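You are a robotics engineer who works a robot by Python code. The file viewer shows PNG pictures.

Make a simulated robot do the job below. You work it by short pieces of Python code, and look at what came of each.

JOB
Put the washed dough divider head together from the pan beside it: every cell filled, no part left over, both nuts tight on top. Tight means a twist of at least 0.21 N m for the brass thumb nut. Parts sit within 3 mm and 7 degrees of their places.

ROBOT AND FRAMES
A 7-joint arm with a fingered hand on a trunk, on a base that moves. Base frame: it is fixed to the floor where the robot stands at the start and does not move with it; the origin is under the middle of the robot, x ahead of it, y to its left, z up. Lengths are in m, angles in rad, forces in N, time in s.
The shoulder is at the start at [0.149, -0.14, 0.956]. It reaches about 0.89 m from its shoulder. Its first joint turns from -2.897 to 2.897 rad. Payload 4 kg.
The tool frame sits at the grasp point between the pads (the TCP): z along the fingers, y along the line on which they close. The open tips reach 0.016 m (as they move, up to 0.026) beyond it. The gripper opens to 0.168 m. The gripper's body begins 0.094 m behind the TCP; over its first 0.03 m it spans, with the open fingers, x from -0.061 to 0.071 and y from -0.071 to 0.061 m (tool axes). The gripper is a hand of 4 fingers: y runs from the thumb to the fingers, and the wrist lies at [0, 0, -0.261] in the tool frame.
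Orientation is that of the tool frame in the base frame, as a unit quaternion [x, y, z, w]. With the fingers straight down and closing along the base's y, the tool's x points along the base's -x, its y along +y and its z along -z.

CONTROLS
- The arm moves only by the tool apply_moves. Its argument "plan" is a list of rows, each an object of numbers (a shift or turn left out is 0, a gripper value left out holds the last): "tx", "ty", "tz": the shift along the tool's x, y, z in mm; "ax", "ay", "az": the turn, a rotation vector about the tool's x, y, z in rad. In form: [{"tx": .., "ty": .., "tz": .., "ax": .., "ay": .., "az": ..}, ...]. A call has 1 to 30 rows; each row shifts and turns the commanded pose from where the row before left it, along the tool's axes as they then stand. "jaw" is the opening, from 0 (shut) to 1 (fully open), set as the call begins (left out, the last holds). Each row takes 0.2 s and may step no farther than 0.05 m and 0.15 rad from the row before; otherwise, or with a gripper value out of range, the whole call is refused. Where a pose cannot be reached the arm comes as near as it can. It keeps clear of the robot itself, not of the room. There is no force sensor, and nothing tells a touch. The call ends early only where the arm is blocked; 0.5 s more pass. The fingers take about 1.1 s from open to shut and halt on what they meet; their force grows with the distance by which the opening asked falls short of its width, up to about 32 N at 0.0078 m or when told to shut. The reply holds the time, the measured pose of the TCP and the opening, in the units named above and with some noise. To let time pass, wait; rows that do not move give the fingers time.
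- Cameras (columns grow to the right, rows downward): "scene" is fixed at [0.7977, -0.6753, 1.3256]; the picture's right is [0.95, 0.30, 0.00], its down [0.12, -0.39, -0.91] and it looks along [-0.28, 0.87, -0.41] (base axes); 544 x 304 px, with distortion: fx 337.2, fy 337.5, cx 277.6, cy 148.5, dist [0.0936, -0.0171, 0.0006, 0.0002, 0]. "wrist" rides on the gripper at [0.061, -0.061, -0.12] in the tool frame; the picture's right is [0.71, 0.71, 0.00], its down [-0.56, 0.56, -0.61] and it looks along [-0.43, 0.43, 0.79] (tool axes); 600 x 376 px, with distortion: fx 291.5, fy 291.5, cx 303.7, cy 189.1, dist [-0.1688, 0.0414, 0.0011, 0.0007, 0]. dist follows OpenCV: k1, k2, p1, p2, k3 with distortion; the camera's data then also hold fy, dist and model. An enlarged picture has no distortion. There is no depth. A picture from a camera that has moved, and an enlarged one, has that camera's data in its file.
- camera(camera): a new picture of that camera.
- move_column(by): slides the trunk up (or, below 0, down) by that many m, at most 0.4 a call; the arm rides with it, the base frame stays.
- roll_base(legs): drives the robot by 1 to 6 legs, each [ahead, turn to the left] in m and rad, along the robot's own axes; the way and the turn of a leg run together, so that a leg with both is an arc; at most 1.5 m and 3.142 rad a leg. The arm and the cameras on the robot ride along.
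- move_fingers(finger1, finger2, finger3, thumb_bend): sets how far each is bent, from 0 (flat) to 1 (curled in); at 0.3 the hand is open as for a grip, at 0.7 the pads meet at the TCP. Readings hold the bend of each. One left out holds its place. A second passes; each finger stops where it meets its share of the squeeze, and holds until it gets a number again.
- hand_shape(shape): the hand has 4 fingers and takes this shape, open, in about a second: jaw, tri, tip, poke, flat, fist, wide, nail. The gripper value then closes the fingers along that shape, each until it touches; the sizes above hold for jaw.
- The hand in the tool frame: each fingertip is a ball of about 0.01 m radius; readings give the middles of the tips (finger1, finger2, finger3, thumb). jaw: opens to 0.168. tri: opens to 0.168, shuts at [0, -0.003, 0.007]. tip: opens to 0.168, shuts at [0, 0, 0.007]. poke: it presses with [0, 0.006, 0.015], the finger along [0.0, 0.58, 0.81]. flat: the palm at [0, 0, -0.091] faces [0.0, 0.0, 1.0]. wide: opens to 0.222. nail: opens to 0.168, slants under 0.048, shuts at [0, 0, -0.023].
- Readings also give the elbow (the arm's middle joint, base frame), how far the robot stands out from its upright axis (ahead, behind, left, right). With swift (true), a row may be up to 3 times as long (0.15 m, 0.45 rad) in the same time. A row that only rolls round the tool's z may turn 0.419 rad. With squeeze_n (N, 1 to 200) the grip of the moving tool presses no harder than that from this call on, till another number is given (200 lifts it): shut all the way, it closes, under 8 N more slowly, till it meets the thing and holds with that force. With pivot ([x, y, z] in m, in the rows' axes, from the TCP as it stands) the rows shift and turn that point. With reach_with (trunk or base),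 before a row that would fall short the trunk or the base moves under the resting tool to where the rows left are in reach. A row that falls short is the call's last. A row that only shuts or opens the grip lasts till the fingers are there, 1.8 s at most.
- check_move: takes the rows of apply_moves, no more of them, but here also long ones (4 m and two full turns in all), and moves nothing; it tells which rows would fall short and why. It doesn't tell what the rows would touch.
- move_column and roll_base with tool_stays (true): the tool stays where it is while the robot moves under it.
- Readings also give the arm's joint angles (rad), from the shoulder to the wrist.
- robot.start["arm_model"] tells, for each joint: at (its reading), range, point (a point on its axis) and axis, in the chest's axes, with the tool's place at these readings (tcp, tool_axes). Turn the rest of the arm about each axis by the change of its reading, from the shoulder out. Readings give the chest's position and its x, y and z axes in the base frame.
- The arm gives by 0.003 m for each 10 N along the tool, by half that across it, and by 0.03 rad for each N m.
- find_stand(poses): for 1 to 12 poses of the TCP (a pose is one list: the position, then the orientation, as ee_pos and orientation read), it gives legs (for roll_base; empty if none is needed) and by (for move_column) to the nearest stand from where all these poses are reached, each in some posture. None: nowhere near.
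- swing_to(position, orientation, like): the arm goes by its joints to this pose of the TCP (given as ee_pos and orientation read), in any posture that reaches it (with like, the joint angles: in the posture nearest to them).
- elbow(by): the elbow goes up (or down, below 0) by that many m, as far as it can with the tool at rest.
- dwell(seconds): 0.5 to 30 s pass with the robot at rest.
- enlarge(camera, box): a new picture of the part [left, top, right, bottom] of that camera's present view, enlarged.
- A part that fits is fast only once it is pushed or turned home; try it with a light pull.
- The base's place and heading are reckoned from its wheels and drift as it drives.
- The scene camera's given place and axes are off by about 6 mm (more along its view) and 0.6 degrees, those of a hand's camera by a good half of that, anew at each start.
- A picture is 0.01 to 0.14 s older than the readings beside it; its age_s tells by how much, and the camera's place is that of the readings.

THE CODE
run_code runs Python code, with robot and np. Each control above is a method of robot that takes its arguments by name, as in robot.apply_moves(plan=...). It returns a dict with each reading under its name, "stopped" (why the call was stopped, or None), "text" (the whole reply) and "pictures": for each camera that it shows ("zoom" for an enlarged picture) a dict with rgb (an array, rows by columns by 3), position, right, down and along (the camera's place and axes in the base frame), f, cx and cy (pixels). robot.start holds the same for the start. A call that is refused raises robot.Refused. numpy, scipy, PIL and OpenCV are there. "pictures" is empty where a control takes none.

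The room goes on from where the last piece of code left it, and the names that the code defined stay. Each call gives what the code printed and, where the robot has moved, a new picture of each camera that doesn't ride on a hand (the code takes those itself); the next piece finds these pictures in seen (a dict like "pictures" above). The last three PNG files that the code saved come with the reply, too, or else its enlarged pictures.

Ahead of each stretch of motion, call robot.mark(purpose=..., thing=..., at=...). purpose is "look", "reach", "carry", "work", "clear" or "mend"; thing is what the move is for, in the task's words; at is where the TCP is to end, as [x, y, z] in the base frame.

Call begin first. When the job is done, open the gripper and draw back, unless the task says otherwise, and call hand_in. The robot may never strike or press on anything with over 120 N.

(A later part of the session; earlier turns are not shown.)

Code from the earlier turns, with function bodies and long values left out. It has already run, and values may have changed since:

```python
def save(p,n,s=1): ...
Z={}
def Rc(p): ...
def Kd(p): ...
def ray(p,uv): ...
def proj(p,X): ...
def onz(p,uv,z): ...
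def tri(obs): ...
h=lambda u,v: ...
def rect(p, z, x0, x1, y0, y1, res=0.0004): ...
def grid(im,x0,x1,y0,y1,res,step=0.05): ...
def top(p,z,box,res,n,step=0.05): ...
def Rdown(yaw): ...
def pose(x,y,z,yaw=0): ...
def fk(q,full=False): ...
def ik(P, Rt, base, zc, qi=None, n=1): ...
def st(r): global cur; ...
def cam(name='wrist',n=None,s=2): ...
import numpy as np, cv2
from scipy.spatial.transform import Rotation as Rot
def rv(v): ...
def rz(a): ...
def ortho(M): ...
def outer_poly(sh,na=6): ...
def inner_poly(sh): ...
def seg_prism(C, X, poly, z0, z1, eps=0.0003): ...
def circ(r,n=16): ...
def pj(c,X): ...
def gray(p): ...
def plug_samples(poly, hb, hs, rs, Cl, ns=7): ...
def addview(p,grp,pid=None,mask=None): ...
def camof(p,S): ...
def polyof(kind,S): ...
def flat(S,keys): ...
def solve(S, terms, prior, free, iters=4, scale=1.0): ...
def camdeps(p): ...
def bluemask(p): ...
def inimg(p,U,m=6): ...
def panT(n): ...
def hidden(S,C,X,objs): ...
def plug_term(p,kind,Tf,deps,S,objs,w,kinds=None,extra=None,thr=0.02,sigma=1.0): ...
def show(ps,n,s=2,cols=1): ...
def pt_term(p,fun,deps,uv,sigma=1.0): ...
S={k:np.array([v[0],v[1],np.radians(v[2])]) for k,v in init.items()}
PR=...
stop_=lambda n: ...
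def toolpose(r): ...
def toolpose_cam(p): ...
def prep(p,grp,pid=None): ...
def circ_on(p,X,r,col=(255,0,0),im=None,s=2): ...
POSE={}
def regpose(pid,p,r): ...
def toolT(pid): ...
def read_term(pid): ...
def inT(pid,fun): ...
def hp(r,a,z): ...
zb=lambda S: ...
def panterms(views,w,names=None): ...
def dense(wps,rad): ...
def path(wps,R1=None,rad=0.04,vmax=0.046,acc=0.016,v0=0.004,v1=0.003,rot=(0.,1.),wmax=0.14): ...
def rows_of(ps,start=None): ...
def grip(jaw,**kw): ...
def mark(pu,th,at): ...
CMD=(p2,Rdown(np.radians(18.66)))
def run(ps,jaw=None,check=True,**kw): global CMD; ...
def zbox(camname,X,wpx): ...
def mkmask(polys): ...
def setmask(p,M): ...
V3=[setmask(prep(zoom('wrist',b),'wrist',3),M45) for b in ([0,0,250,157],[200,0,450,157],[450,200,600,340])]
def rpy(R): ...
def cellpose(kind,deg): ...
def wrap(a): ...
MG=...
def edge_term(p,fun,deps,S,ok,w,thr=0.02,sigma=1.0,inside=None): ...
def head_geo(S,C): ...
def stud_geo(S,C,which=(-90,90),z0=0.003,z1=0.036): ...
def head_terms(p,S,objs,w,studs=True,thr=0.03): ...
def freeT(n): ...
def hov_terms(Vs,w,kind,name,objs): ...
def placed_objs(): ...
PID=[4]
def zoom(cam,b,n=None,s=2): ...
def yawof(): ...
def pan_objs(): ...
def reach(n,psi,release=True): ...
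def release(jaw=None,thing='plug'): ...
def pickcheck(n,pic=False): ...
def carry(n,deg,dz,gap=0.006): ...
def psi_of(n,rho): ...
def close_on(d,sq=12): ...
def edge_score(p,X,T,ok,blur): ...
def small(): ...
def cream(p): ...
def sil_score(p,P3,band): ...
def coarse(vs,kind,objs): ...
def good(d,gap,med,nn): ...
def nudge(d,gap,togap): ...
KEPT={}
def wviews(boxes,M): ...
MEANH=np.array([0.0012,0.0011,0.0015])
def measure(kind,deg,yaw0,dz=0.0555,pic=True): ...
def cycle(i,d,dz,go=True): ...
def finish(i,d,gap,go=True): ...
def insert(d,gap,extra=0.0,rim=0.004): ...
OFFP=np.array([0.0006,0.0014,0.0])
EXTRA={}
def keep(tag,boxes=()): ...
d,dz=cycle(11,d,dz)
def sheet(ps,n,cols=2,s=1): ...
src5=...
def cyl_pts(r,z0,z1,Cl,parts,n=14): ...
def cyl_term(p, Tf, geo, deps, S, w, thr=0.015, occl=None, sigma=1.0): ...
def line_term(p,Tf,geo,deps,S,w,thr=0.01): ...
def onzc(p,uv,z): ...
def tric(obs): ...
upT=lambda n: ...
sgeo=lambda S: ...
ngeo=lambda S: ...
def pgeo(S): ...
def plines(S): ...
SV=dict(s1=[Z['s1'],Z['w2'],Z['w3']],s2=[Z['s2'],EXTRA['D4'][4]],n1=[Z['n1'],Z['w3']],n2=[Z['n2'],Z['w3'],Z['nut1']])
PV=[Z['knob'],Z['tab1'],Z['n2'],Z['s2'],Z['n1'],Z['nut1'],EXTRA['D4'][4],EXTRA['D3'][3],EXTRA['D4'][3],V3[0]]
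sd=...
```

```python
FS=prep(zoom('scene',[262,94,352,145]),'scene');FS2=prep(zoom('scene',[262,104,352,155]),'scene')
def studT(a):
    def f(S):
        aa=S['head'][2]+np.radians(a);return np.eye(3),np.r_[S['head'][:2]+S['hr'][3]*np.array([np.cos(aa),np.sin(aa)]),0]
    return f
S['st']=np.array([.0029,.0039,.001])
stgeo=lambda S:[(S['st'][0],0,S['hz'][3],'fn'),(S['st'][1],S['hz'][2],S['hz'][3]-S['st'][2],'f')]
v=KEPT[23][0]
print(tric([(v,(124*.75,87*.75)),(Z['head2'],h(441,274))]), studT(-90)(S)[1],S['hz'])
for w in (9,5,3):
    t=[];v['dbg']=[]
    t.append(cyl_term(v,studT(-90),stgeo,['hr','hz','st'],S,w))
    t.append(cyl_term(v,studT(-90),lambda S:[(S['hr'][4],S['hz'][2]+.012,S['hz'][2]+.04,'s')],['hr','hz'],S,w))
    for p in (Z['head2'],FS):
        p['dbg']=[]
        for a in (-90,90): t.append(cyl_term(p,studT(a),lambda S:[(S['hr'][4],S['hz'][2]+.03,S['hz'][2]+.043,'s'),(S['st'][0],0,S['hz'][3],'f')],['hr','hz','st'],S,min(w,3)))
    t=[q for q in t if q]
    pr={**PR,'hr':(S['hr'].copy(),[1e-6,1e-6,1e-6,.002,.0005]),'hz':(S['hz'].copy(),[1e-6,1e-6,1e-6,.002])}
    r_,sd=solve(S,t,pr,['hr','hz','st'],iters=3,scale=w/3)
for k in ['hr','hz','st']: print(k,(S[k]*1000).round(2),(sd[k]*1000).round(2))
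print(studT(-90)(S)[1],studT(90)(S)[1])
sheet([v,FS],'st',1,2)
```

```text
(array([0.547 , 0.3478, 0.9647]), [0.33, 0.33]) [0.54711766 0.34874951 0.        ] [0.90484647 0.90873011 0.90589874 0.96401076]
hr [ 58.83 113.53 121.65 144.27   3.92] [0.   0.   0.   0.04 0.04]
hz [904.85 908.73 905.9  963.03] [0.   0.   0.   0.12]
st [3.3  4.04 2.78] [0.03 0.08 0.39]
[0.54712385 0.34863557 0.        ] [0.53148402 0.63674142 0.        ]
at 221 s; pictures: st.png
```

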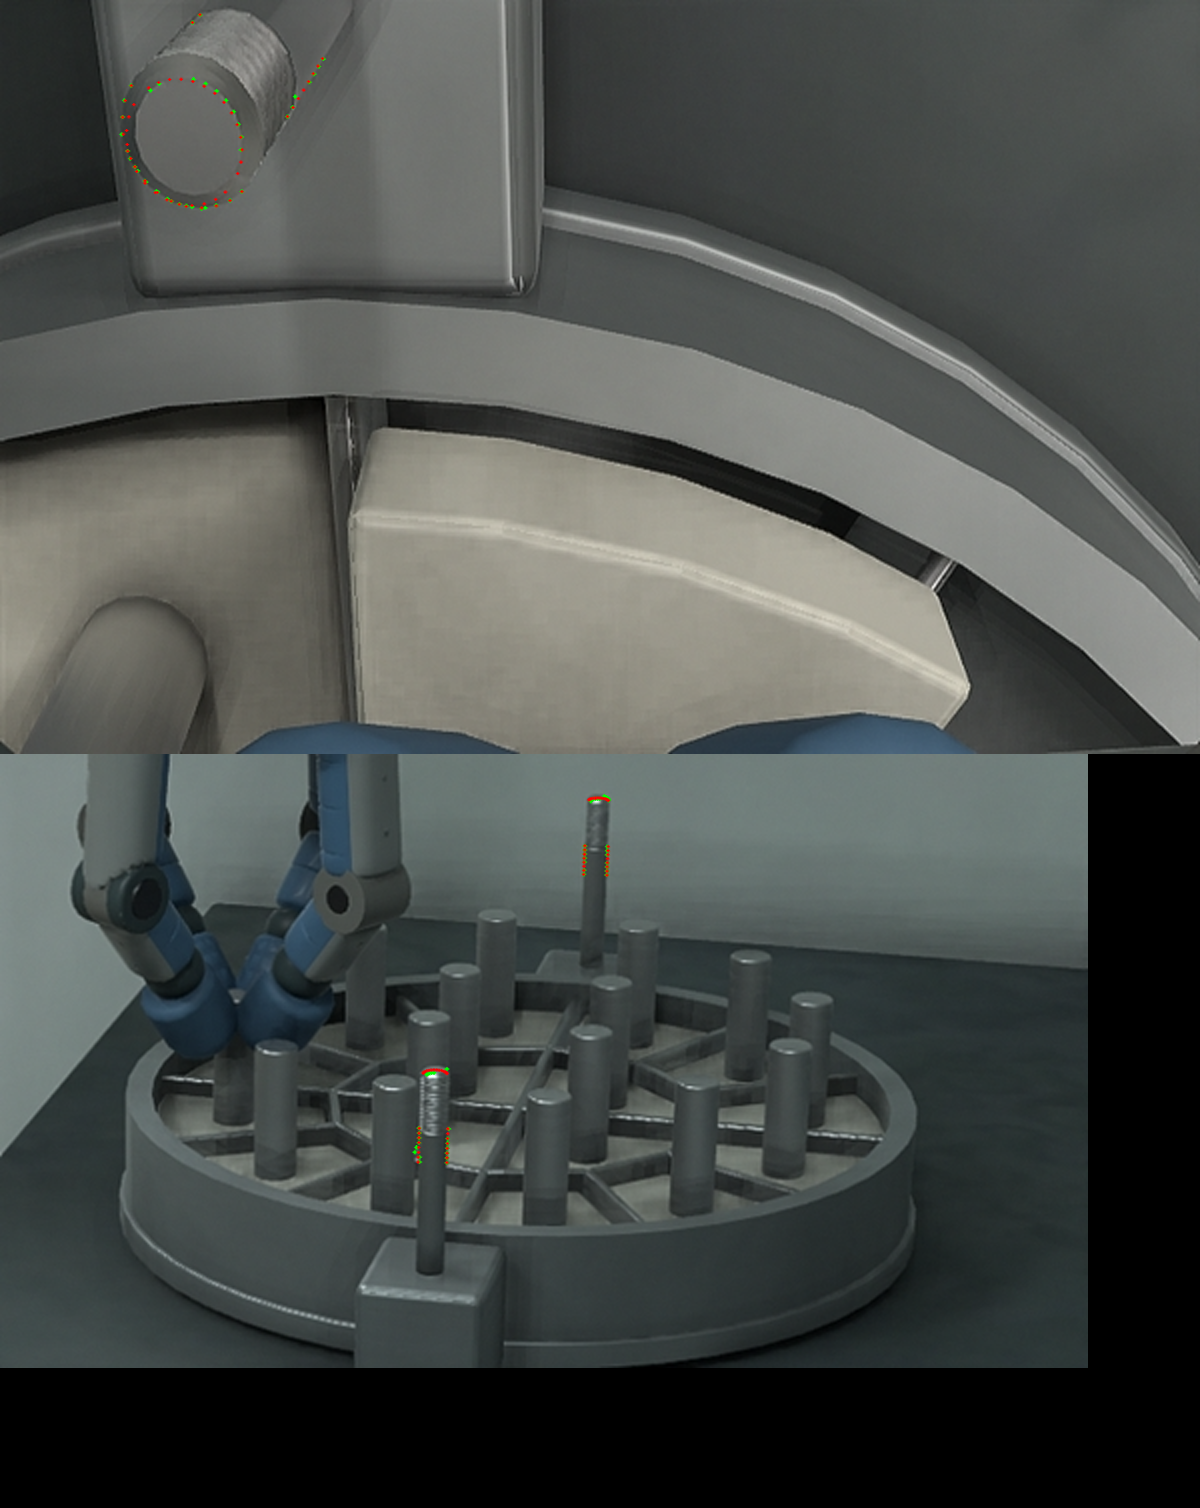

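```python
S['hr'][3]=0.1448;S['hz'][3]=0.9645;S['hr'][4]=0.00395
def goto(g,R,thing,purpose='reach',ztop=1.0,zend=None,rot=(35,-35),**kw):
    p0=CMD[0];ps=path([np.r_[p0[:2],ztop],np.r_[g[:2],zend or ztop],g],R,rad=[0.04,0.04],rot=rot)
    mark(purpose,thing,g);return run(ps,**kw)
def cylcheck(n,geo,M=None):
    V,pid=wviews(([245,70,365,200],),M if M is not None else np.zeros((376,600),bool));key='pose%d'%pid;v=V[0]
    F=prep(zoom('scene',zbox('scene',np.r_[S[n],0.89],90)),'scene')
    pr={**PR,key:(np.zeros(6),[.0012,.0012,.0007]+[.002]*3)}
    for w in (12,8,5,3):
        v['dbg']=[];t=[cyl_term(v,upT(n),geo,[],S,w)]
        r_,sd=solve(S,t+[read_term(pid)],pr,[key],iters=2,scale=w/3)
    R,p=toolT(pid)(S);tip=p+R@[0,0,0.007];d=S[n]-tip[:2]
    print('   pick n',len(r_),'med',np.median(np.abs(r_)).round(2),'part-tips mm',(d*1000).round(1),'true',p.round(4),'true-cmd',((p-CMD[0])*1000).round(1),(rpy(R)-rpy(CMD[1])).round(2))
    sheet([v,F],'k',2,1);return d,p
release()
g=np.r_[S['s1'],0.9025]-OFFP
r=goto(g,Rdown(np.radians(-42)),'sleeve',zend=0.97)
d,p=cylcheck('s1',sgeo)
```

```text
t 222.0 stop None pos [0.4544 0.4674 0.9364] rpy [ -0.08   0.33 -27.18] w 0.0414 q [ 0.75 -1.83  0.7   1.29 -0.01  1.14  0.32] zc 1.106
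   tips [[29.4, 0.0, 7.3], [0.1, 29.2, 6.6], [-28.4, 0.4, 6.0], [0.2, -29.7, 5.0]]
t 225.7 stop None pos [ 0.5547 -0.0278  0.9052] rpy [  0.32   0.12 -41.84] w 0.0414 q [ 1.81 -1.7   0.24  2.15 -0.    0.74 -0.62] zc 1.107
   rows 16 read-cmd mm [-0.3  2.5  2.7] mrad [ 5.6 -2.2  2.9]
   pick n 83 med 0.35 part-tips mm [-1.9 -1.4] true [ 0.5576 -0.0275  0.9054] true-cmd [2.5 2.7 2.9] [0.32 0.09 0.13]
at 226 s; pictures: scene, k.png
```

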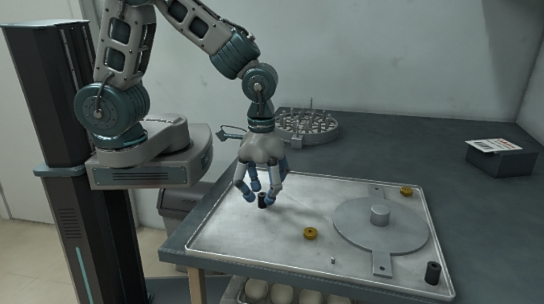

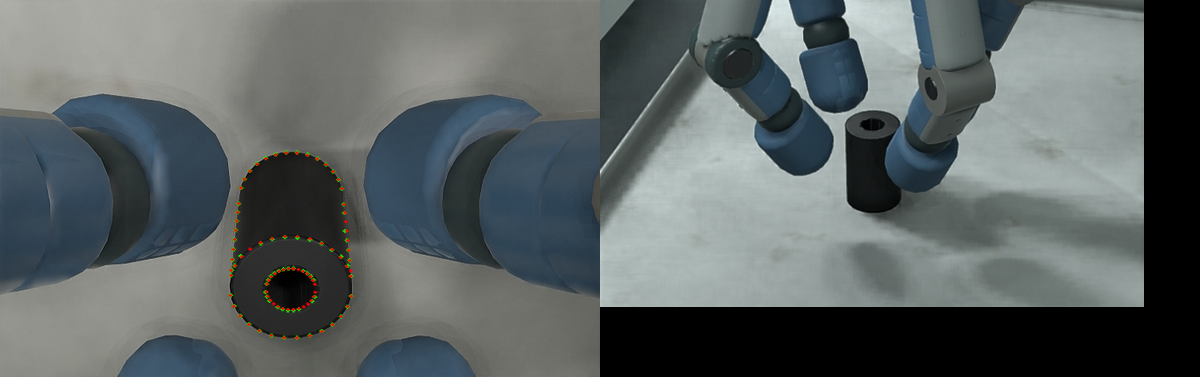

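```python
q=(CMD[0]+[-0.001,-0.0013,-0.003],CMD[1])
r=run([q]*6,jaw=0,squeeze_n=12,check=False);print((np.array(r['fingertips'])*1000).round(1).tolist())
a=zoom('wrist',[245,70,365,200]);b=zoom('scene',zbox('scene',np.r_[S['s1'],0.89],90));sheet([a,b],'k',2,1)
```

```text
t 227.4 stop None pos [ 0.5539 -0.0302  0.9031] rpy [  0.32   0.12 -41.84] w 0.0221 q [ 1.81 -1.7   0.25  2.16 -0.    0.73 -0.62] zc 1.107
   rows 6 read-cmd mm [-0.1  1.4  3.6] mrad [ 5.6 -2.2  2.9]
[[15.9, 0.9, 6.4], [0.7, 15.5, 6.0], [-17.9, -0.2, 5.5], [-0.1, -18.1, 4.2]]
at 227 s; pictures: scene, k.png
```

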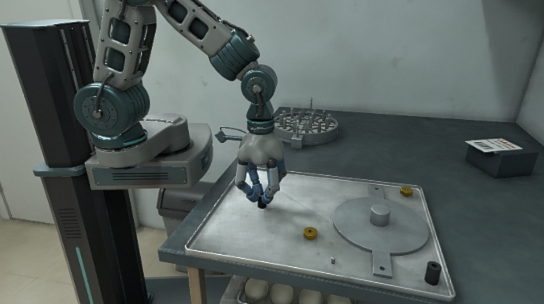

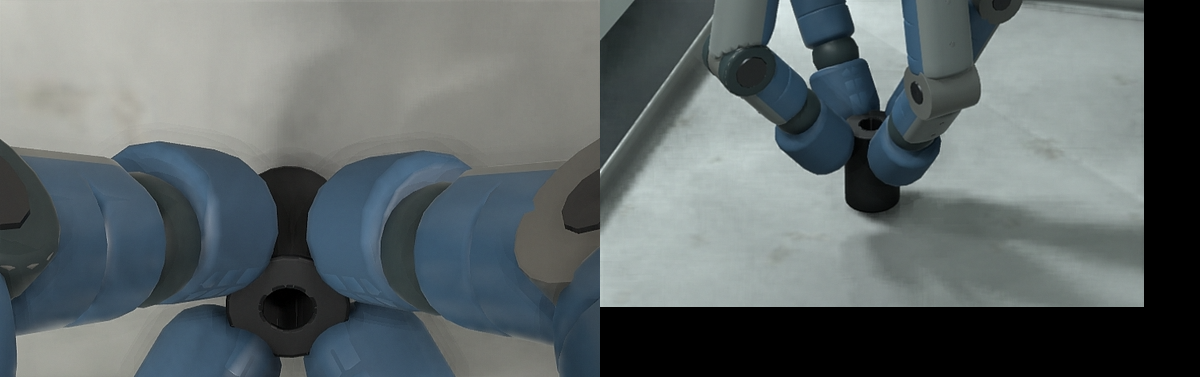

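```python
def stud(a): return studT(a)(S)[1][:2]
g=np.r_[stud(90),S['hz'][3]+0.005+0.0315]-MEANH
p0=CMD[0];mid=p0[:2]+(g[:2]-p0[:2])*0.35
mark('carry','sleeve',np.r_[g[:2],0.937])
r=run(path([np.r_[p0[:2],0.95],np.r_[mid,1.022],np.r_[g[:2],1.022],g],None,rad=[0.03,0.08,0.02]))
a=zoom('wrist',[245,70,365,200]);b=zoom('scene',[265,72,355,123]);w=cam('wrist','w');sheet([a,b],'k',1,2)
```

```text
t 231.7 stop None pos [0.5319 0.636  1.0026] rpy [ -0.15   0.07 -41.94] w 0.0216 q [-0.22 -0.7   0.84  0.81 -0.02  1.49  0.43] zc 1.106
   rows 19 read-cmd mm [ 1.6 -0.2  3.1] mrad [-1.2  2.6  1. ]
at 232 s; pictures: scene, w.png, k.png
```

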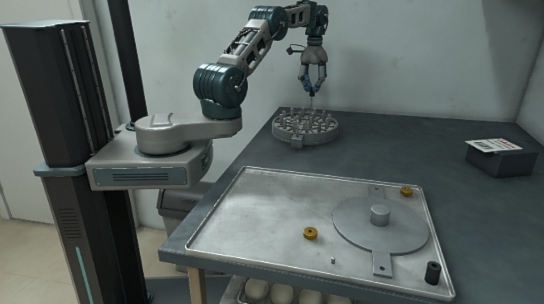

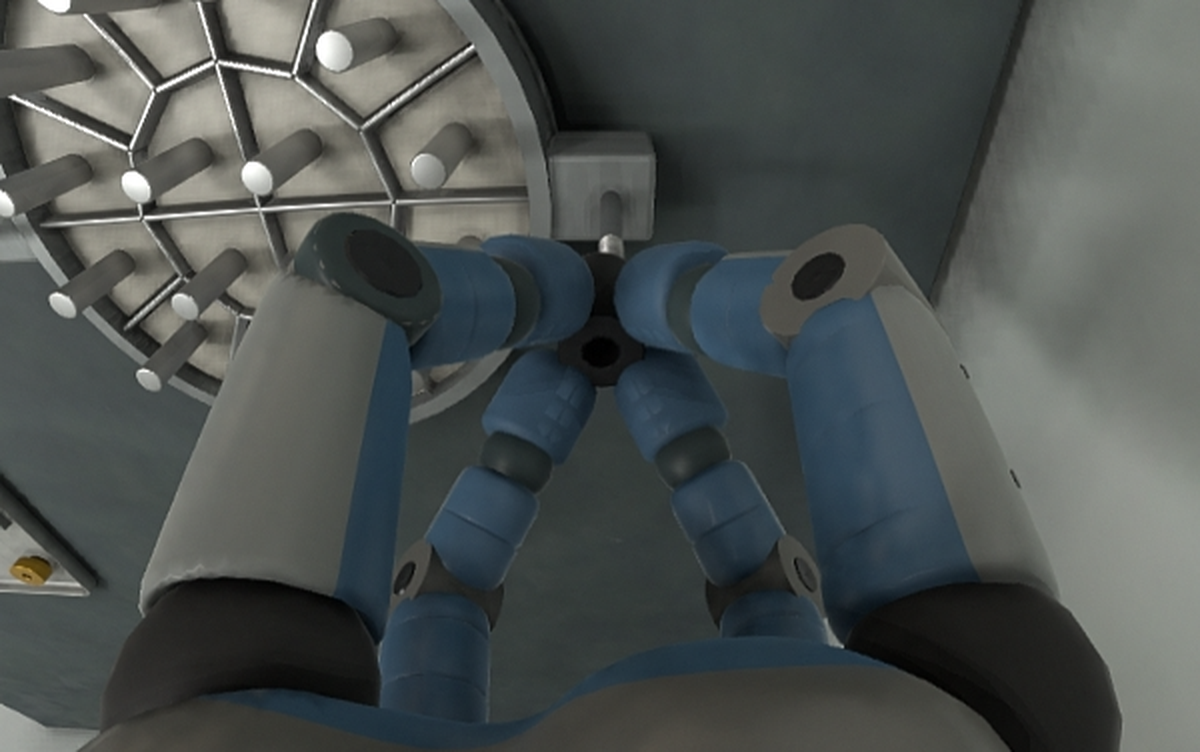

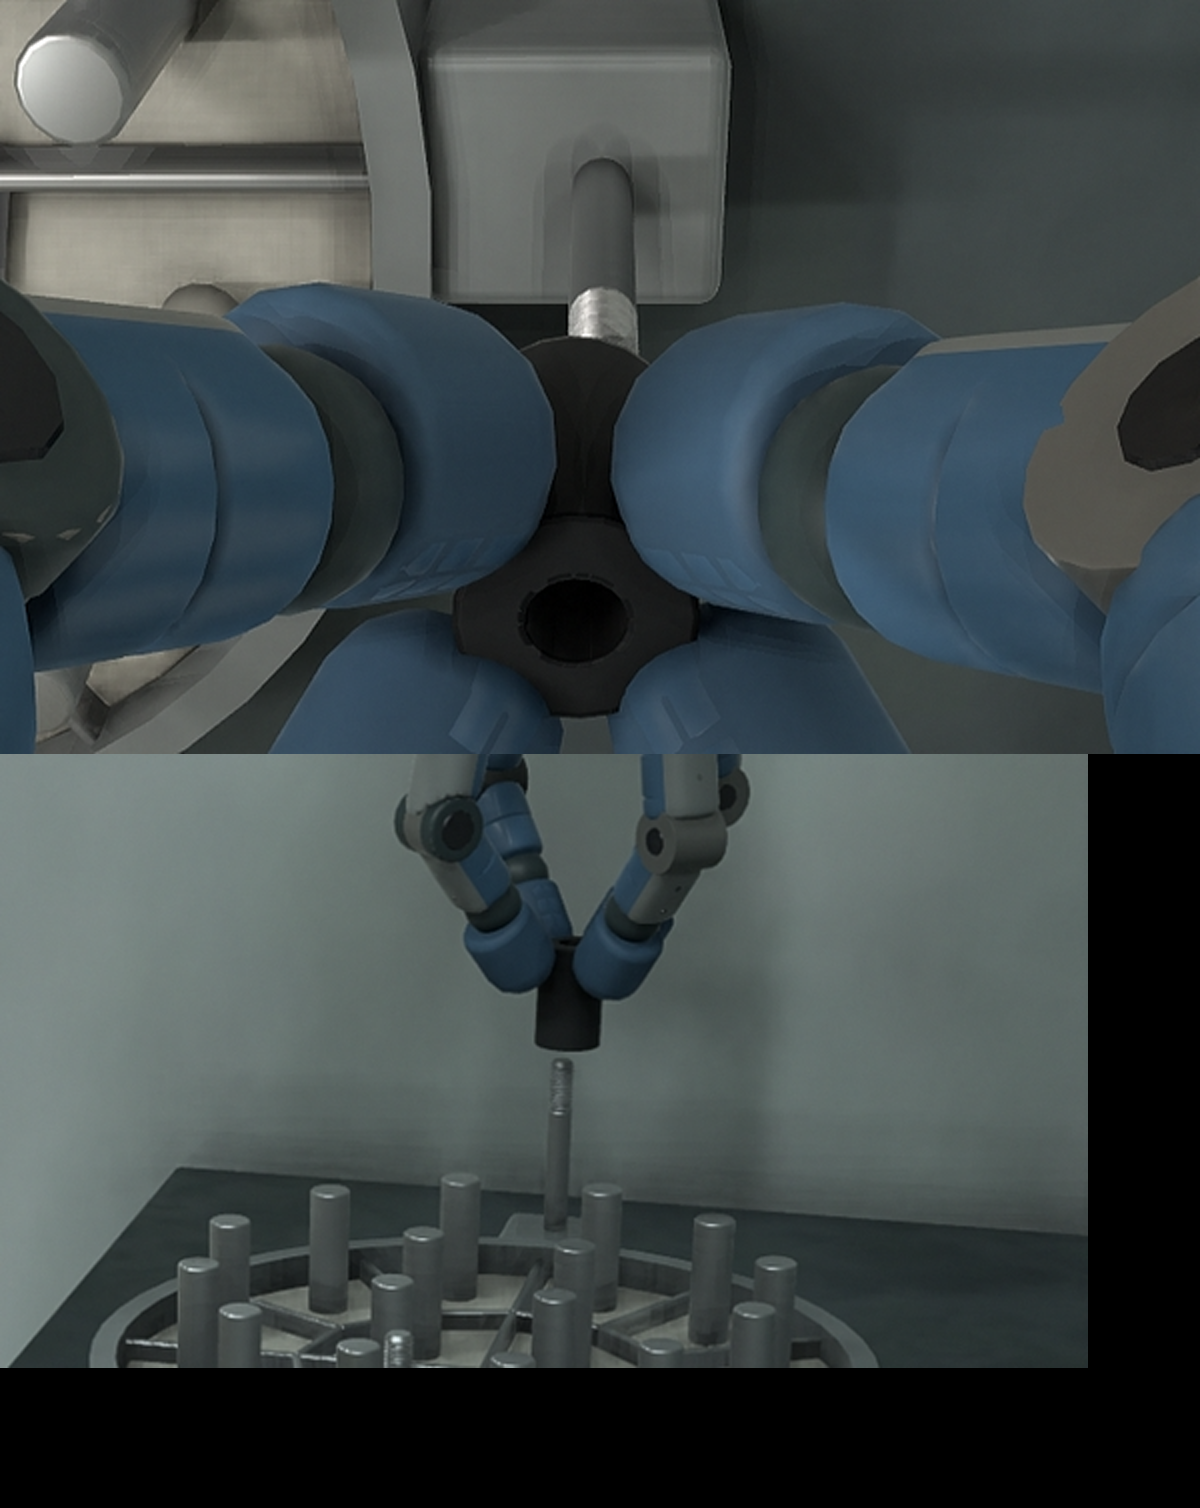

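```python
def nomask(p):
    q=dict(p);a=p['rgb'].astype(float);m=(a[...,2]>a[...,0]*1.25+8)&(a[...,2]>a[...,1]*1.08)
    m=cv2.morphologyEx(m.astype(np.uint8),cv2.MORPH_OPEN,np.ones((3,3),np.uint8));k=9 if p['grp']=='wrist' else 5
    q['mask']=cv2.dilate(m,np.ones((k,k),np.uint8))>0;q['dbg']=p['dbg'];return q
S['SF']=stud(90).copy();S['SN']=stud(-90).copy();PR['SF']=(S['SF'].copy(),[.0006,.0006]);PR['SN']=(S['SN'].copy(),[.0004,.0004])
def on_stud(a,geo,dzt,occ,zlo,pic=True,init=None,extra_objs=()):
    sk='SF' if a>0 else 'SN'
    V,pid=wviews(([245,70,365,200],[0,0,280,175],[320,0,600,175]),MG);key='pose%d'%pid
    R,p=toolT(pid)(S);F=prep(zoom('scene',zbox('scene',np.r_[S[sk],0.965],90)),'scene')
    pr={**PR,key:(np.zeros(6),[.001]*3+[.003]*3)};objs=placed_objs()+list(extra_objs)
    for w in (7,4):
        t=[]
        for v in V[1:]: v['dbg']=[];t+=head_terms(v,S,objs,w,studs=False)
        if t: solve(S,t+[read_term(pid)],pr,[key],iters=2,scale=w/3)
    R,p=toolT(pid)(S);S['H']=np.r_[p+R@(np.array([0,0,dzt]) if init is None else init),0,0,0];pr['H']=(S['H'].copy(),[.003,.003,.002,.03,.03,1e-4])
    def occl(c,X):
        Rh,th=freeT('H')(S);return seg_prism((c[1]-th)@Rh,(X-th)@Rh,circ(occ[0]+.0008),-.0005,occ[1])
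    for w in (22,14,9,6,4,3):
        t=[];tp=[]
        for v in V+[F]: v['dbg']=[]
        for v in V[1:]: t+=head_terms(v,S,objs,3,studs=False)
        for v in (V[0],F):
            q=nomask(v);ww=w if v is not F else max(2.5,w*.3)
            tp.append(cyl_term(q,freeT('H'),geo,['H'],S,ww,thr=0.02))
            t.append(cyl_term(q,lambda S:(np.eye(3),np.r_[S[sk],0]),lambda S:[(S['hr'][4],zlo,S['hz'][3]-.001,'s'),(S['hr'][4],zlo+.003,S['hz'][3]-.003,'s')],[sk],S,min(ww,5),occl=occl))
        t=[x for x in t if x];tp=[x for x in tp if x]
        r_,sd=solve(S,t+tp+[read_term(pid)],pr,[key,'H',sk],iters=2,scale=max(1,w/4))
    rp=np.concatenate([f(S) for f,_ in tp]);H=S['H'];R,p=toolT(pid)(S)
    d=S[sk]-H[:2];gap=H[2]-S['hz'][3]
    print('   fit n',len(r_),len(rp),'med',np.median(np.abs(rp)).round(2),'| to stud mm',(d*1000).round(2),'gap',round(gap*1000,1),'tilt',np.degrees(H[3:5]).round(1),'sd',(sd['H'][:5]*1000).round(1),'stud',(S[sk]*1000).round(2))
    print('   hand true-cmd',((p-CMD[0])*1000).round(1),(rpy(R)-rpy(CMD[1])).round(2),'part in tool',(R.T@(H[:3]-p)*1000).round(1))
    if pic:
        show([V[0],F],'m',s=2)
    return d,gap,R.T@(H[:3]-p)
d,gap,it=on_stud(90,sgeo,0.0315,(0.011,0.033),0.908)
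```

```text
fit n 231 57 med 0.57 | to stud mm [-1.68  2.73] gap 7.3 tilt [-0.6  0.8] sd [ 0.2  0.4  0.2 12.4  5.2] stud [531.47 637.16]
   hand true-cmd [2.8 0.3 2.9] [-0.17  0.15  0.14] part in tool [-1.5 -1.4 30.6]
at 232 s; pictures: m.png
```

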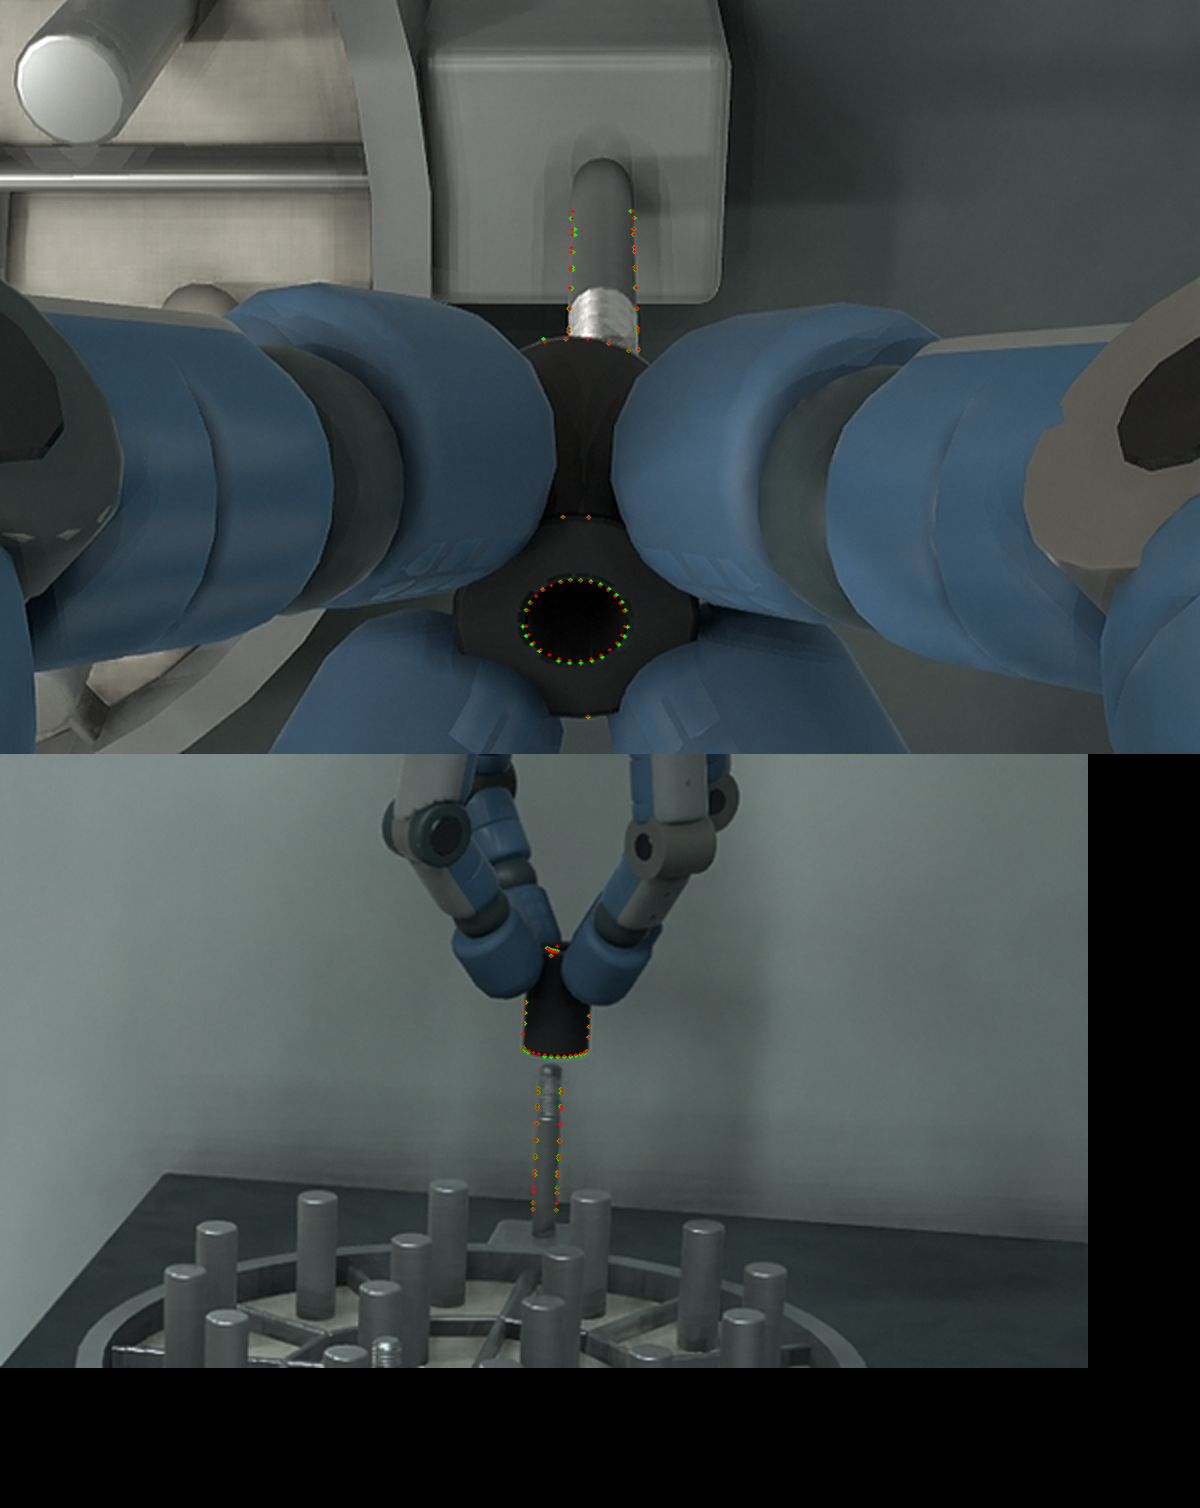

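```python
def shift(d,dz,tilt=None,arm=0.03,blend=0.45,n=2):
    p0,R0c=CMD;R,p=toolT(PID[0])(S);d=np.array(d)+blend*((p-p0)-MEANH)[:2]
    Rc_=Rot.from_rotvec(np.r_[-np.array(tilt),0]) if tilt is not None else Rot.identity();a=np.array([0,0,arm]);o=np.r_[d,0]+Rc_.apply(a)-a
    return run([(p0+o*min(1,(k+1.6)/n)-[0,0,dz*(k+1)/n],Rc_*R0c) for k in range(n)],check=False)
shift(d,0.004)
d,gap,it=on_stud(90,sgeo,0.0315,(0.011,0.033),0.908,init=it);small()
```

```text
t 232.7 stop None pos [0.5294 0.6393 0.9991] rpy [  0.     0.   -41.94] w 0.0208 q [-0.22 -0.7   0.85  0.82 -0.01  1.48  0.43] zc 1.106
   rows 2 read-cmd mm [0.1 0.8 3.6] mrad [0. 0. 1.]
   fit n 206 57 med 0.61 | to stud mm [0.82 0.13] gap 3.3 tilt [-0.3  1. ] sd [ 0.2  0.4  0.2 11.1  5. ] stud [531.46 637.18]
   hand true-cmd [1.4 0.5 2.9] [-0.01  0.06  0.15] part in tool [-1.3 -1.6 30.6]
at 233 s; pictures: scene, m.png
```

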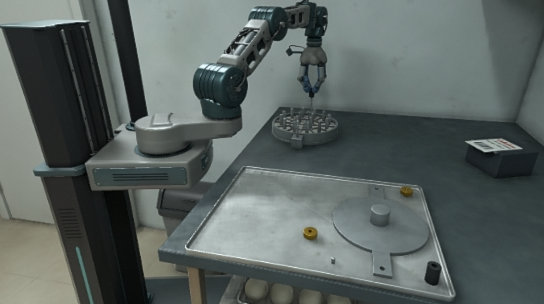

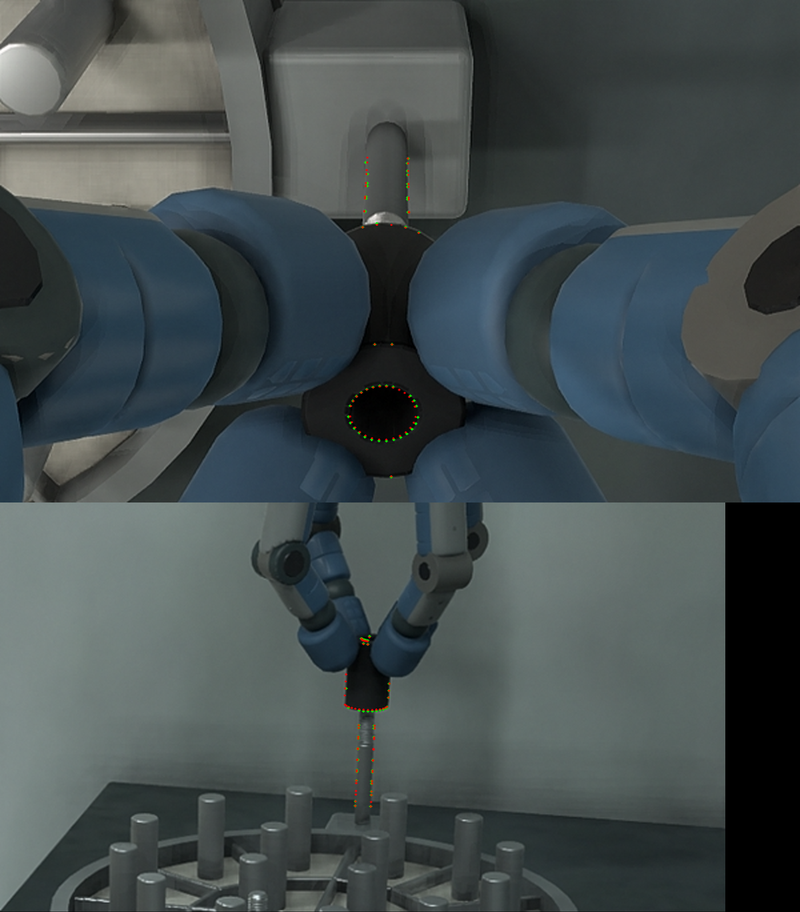

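```python
def slip(a,b,box=(200,250,390,365)):
    ga,gb=[cv2.GaussianBlur(x['rgb'].astype(np.float32).mean(2),(0,0),1.5) for x in (a,b)]
    T=ga[box[1]:box[3],box[0]:box[2]];m=cv2.matchTemplate(gb,T,cv2.TM_CCOEFF_NORMED);_,sc,_,loc=cv2.minMaxLoc(m)
    print('   slip check: shift px',loc[0]-box[0],loc[1]-box[1],'score',round(sc,2));return sc>0.85 and abs(loc[0]-box[0])<12 and abs(loc[1]-box[1])<10
a=zoom('wrist',[245,70,365,200]);p0,Rq=CMD;q=p0+[0.0006,0.0001,0]
r=run([(q-[0,0,z],Rq) for z in (0.002,0.005,0.008,0.012)],check=False)
b=zoom('wrist',[245,70,365,200]);ok=slip(a,b);F=zoom('scene',[265,76,355,127]);sheet([b,F],'k',2,1)
```

```text
t 234.0 stop None pos [0.5308 0.6393 0.9871] rpy [  0.     0.   -41.94] w 0.0205 q [-0.22 -0.71  0.86  0.83 -0.01  1.44  0.43] zc 1.106
   rows 4 read-cmd mm [0.9 0.7 3.6] mrad [0. 0. 1.]
   slip check: shift px 0 -1 score 1.0
at 234 s; pictures: scene, k.png
```

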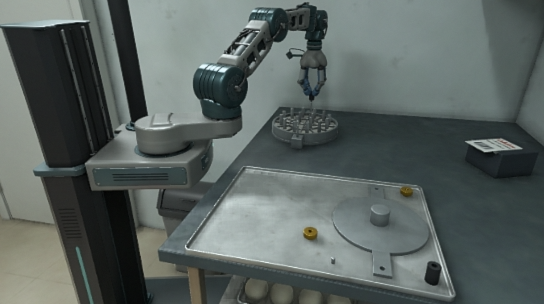

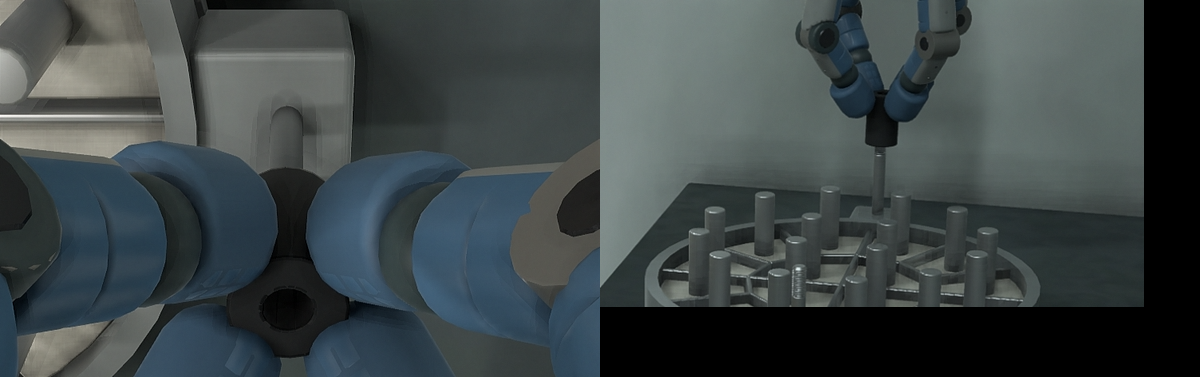

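```python
p0,Rq=CMD
r=run([(p0-[0,0,z],Rq) for z in (0.008,0.021,0.034,0.044,0.0497)],check=False)
b=zoom('wrist',[245,70,365,200]);F=zoom('scene',[265,76,355,127]);sheet([b,F],'k',2,1)
print('rim',tric([(Z['s2'],(406,598-307)),(EXTRA['D4'][4],(178,324))]), tric([(Z['n2'],(936-544,416-307)),(Z['nut1'],(803-600,1088-754))]))
u=np.array([0.9157-0.2312,-0.1553-0.0675]);u/=np.linalg.norm(u)
def leanR(deg,psi): return Rot.from_rotvec(np.radians(deg)*np.array([u[1],-u[0],0]))*Rdown(np.radians(psi))
for L in (0,3,5,6,8):
    R=leanR(L,-63);g=np.r_[S['s2'],0.8958]-R.apply([0,0,0.007])
    ps=path([np.r_[CMD[0][:2],1.0],np.r_[g[:2]-u*0.005,0.95],g],R,rad=[0.04,0.03],rot=(45,-45))
    print(L,len(ps),robot.check_move(plan=rows_of(ps))['text'][:200].split('fingertips')[0])
```

```text
t 235.6 stop None pos [0.5299 0.6397 0.9364] rpy [  0.     0.   -41.94] w 0.0202 q [-0.18 -0.77  0.92  0.91 -0.    1.31  0.43] zc 1.106
   rows 5 read-cmd mm [-0.   1.1  2.6] mrad [0. 0. 1.]
rim (array([ 0.9436, -0.1898,  0.8809]), [0.01, 0.01]) (array([0.9202, 0.1759, 0.877 ]), [0.91, 0.91])
0 24 would fall short: row 22 (row 22: the arm can't take that pose from this posture; short by 0.005 m and 0.0 rad; no clear posture reaches the last pose from here; it does with the base 0.1 m ahead and 
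3 24 every row is in reach

5 24 every row is in reach

6 24 every row is in reach

8 24 every row is in reach
at 236 s; pictures: scene, k.png
```

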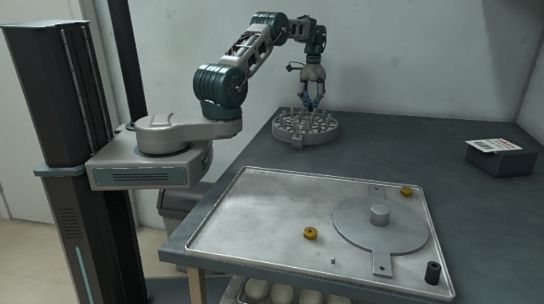

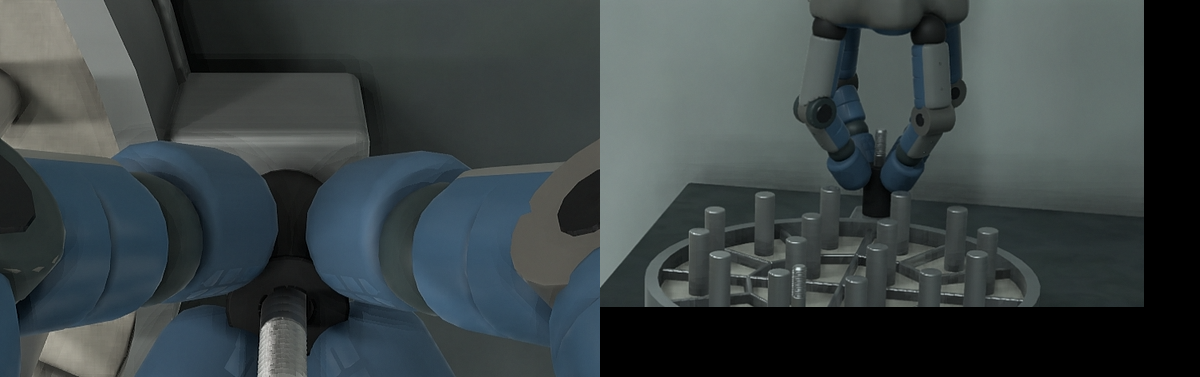

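```python
release(thing='sleeve')
R=leanR(5,-63);g=np.r_[S['s2'],0.8945]-R.apply([0,0,0.007])-OFFP
ps=path([np.r_[CMD[0][:2],1.012],np.r_[g[:2]-u*0.004,0.955],g],R,rad=[0.03,0.025],rot=(60,-45))
mark('reach','sleeve',g);r=run(ps)
d,p=cylcheck('s2',sgeo)
```

```text
t 236.7 stop None pos [0.5299 0.64   0.9361] rpy [  0.     0.   -41.94] w 0.0415 q [-0.18 -0.77  0.92  0.91 -0.    1.31  0.43] zc 1.106
   tips [[29.6, -0.1, 6.4], [0.2, 28.9, 6.1], [-29.2, 0.3, 6.7], [-0.2, -28.8, 6.1]]
t 242.2 stop None pos [ 0.915  -0.1557  0.904 ] rpy [  3.81  -3.58 -63.01] w 0.0391 q [ 0.84 -0.26  1.08  0.74  0.01  1.24 -0.74] zc 1.106
   rows 25 read-cmd mm [0.5 0.8 2.5] mrad [ 1.4 -4.6  2. ]
   pick n 83 med 0.34 part-tips mm [-0.6  0.8] true [ 0.9156 -0.1559  0.9047] true-cmd [1.1 0.6 3.2] [ 0.29 -0.08  0.08]
at 242 s; pictures: scene, k.png
```

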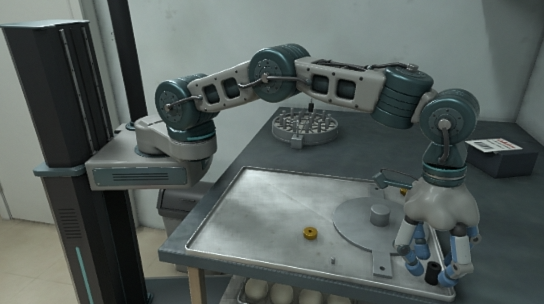

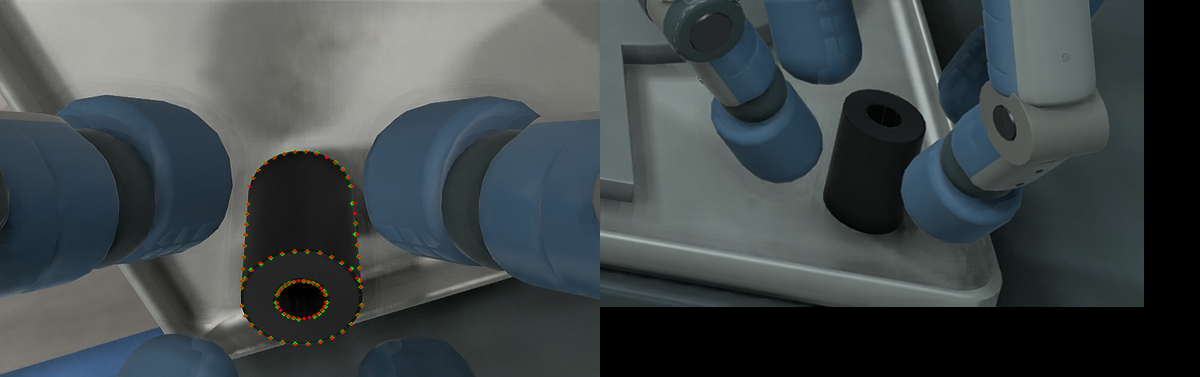

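```python
q=(CMD[0]+[-0.0003,0.0006,-0.0025],CMD[1])
r=run([q]*6,jaw=0,squeeze_n=12,check=False);print((np.array(r['fingertips'])*1000).round(1).tolist())
a=zoom('wrist',[245,70,365,200]);b=zoom('scene',[385,246,475,297])
p0,Rq=CMD;mark('carry','sleeve',np.r_[stud(-90),0.937])
r=run([(p0+[0,0,z],Rq) for z in (0.005,0.012,0.021,0.03)])
a2=zoom('wrist',[245,70,365,200]);b2=zoom('scene',[385,236,475,287]);sheet([a,b,a2,b2],'k',2,1);slip(a,a2)
```

```text
t 243.8 stop None pos [ 0.9148 -0.155   0.9015] rpy [  3.71  -3.64 -63.01] w 0.0163 q [ 0.84 -0.26  1.07  0.75  0.01  1.22 -0.74] zc 1.106
   rows 6 read-cmd mm [0.6 0.9 2.5] mrad [-0.3 -3.6  1.9]
[[18.1, -0.2, 6.3], [-0.5, 19.1, 6.7], [-17.4, 0.9, 6.8], [0.6, -16.3, 5.3]]
t 245.1 stop None pos [ 0.9135 -0.1545  0.9326] rpy [  3.71  -3.64 -63.01] w 0.0145 q [ 0.82 -0.24  1.04  0.71  0.01  1.3  -0.74] zc 1.106
   rows 4 read-cmd mm [-0.7  1.4  3.6] mrad [-0.3 -3.6  1.9]
   slip check: shift px 0 0 score 0.98
at 245 s; pictures: scene, k.png
```

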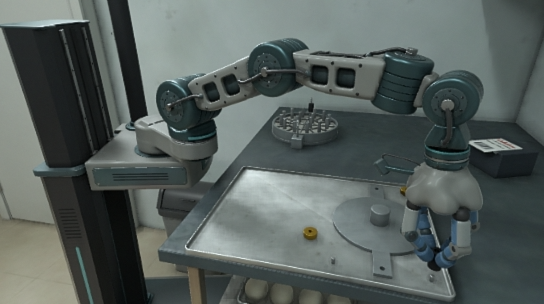

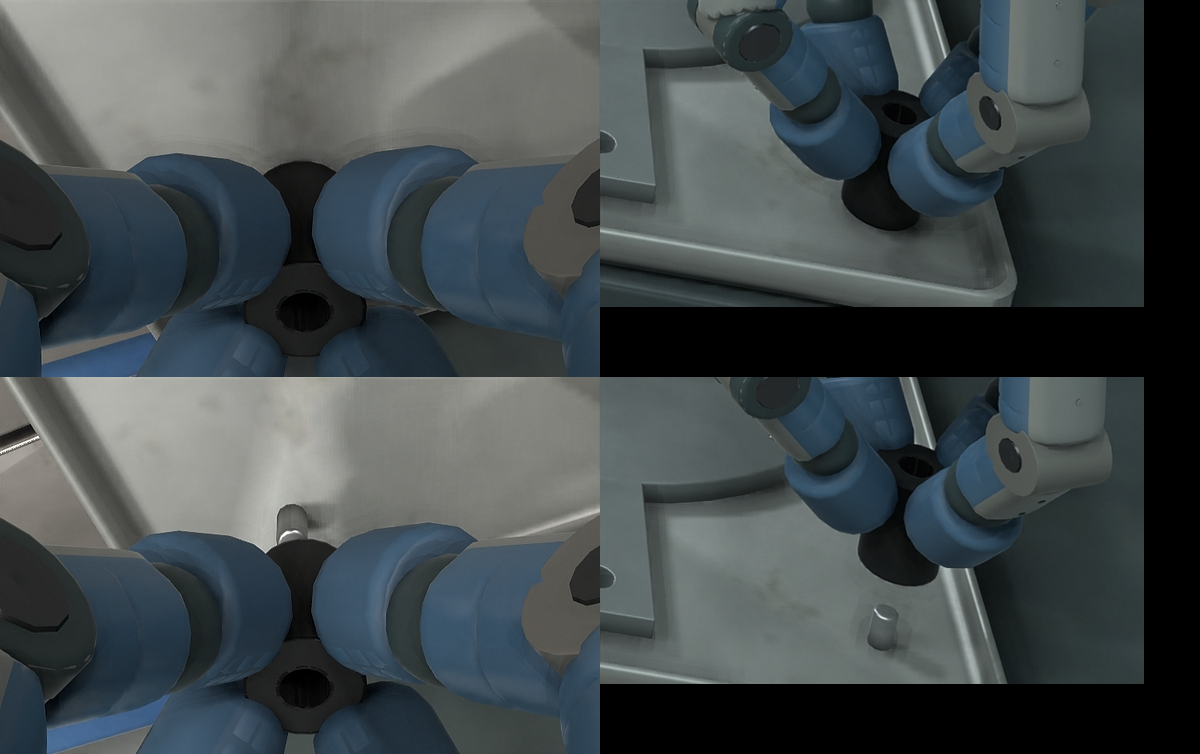

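```python
MEANH=np.array([0.0012,0.0009,0.0022])
R=Rot.from_euler('z',18,degrees=True)*CMD[1];g=np.r_[S['SN']-[0.0004,0.0001],0.9998]-MEANH;p0=CMD[0]
mid=p0[:2]+(g[:2]-p0[:2])*0.45
r=run(path([np.r_[p0[:2]+(g[:2]-p0[:2])*0.06,0.965],np.r_[mid,1.02],np.r_[g[:2],1.02],g],R,rad=[0.02,0.08,0.02],rot=(30,-30),v0=0.01))
it=CMD[1].inv().apply([0.0004,0.0001,-0.0303])
d,gap,it=on_stud(-90,sgeo,0.0303,(0.011,0.033),0.908,init=it);small()
```

```text
t 249.1 stop None pos [0.5453 0.348  1.002 ] rpy [  3.45  -3.53 -45.18] w 0.0144 q [ 0.48 -1.36  0.1   1.96  0.17  1.04  0.28] zc 1.106
   rows 17 read-cmd mm [-0.3  0.9  4.4] mrad [-0.9  1.1 -1.3]
   fit n 208 50 med 0.35 | to stud mm [-1.53 -2.24] gap 5.0 tilt [-0.3 -0.8] sd [0.2 0.3 0.2 9.3 4.7] stud [547.24 348.37]
   hand true-cmd [1.3 2.2 3.4] [ 0.06  0.   -0.07] part in tool [ 1.5  0.3 31.6]
at 249 s; pictures: scene, m.png
```

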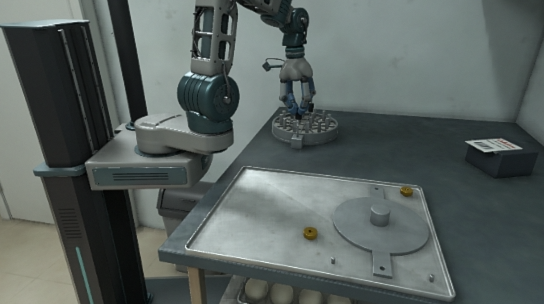

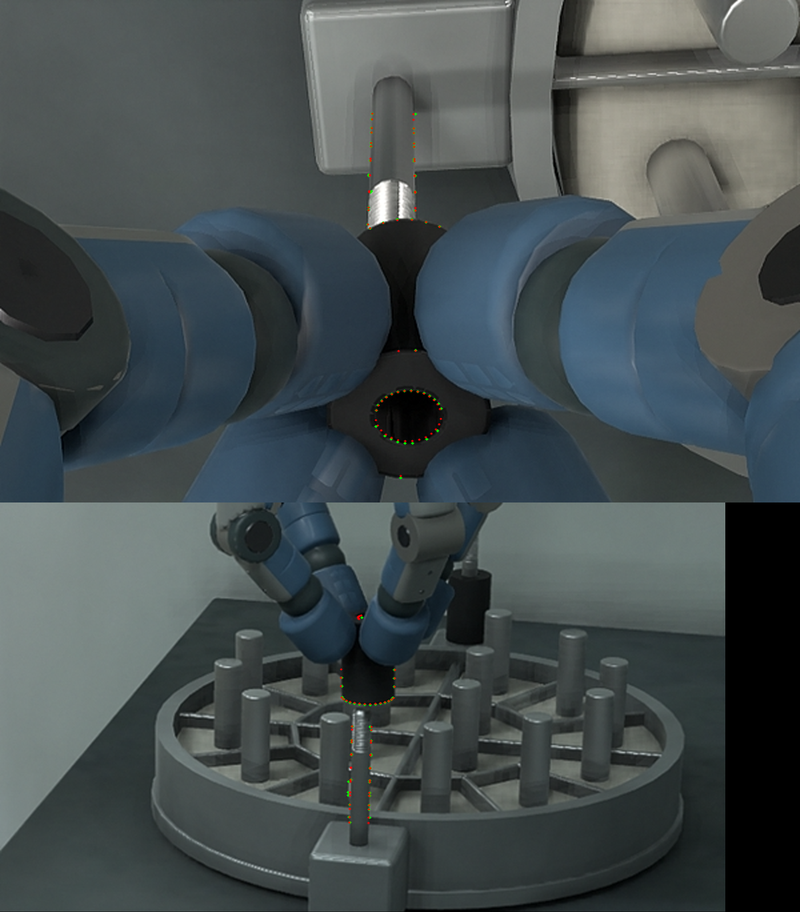

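```python
shift(d,0.002,blend=0.3)
d,gap,it=on_stud(-90,sgeo,0.0303,(0.011,0.033),0.908,init=it);small()
```

```text
t 250.0 stop None pos [0.544  0.3464 0.9978] rpy [  3.45  -3.53 -45.18] w 0.0144 q [ 0.48 -1.37  0.1   1.97  0.16  1.03  0.29] zc 1.106
   rows 2 read-cmd mm [-0.1  1.2  2.2] mrad [-0.9  1.1 -1.3]
   fit n 205 50 med 0.49 | to stud mm [-0.17 -0.27] gap 2.3 tilt [-0.4 -0.6] sd [ 0.2  0.4  0.2 11.1  5.2] stud [547.21 348.41]
   hand true-cmd [1.5 2.1 2.7] [ 0.08 -0.02 -0.06] part in tool [ 1.6  0.2 31.6]
at 250 s; pictures: scene, m.png
```

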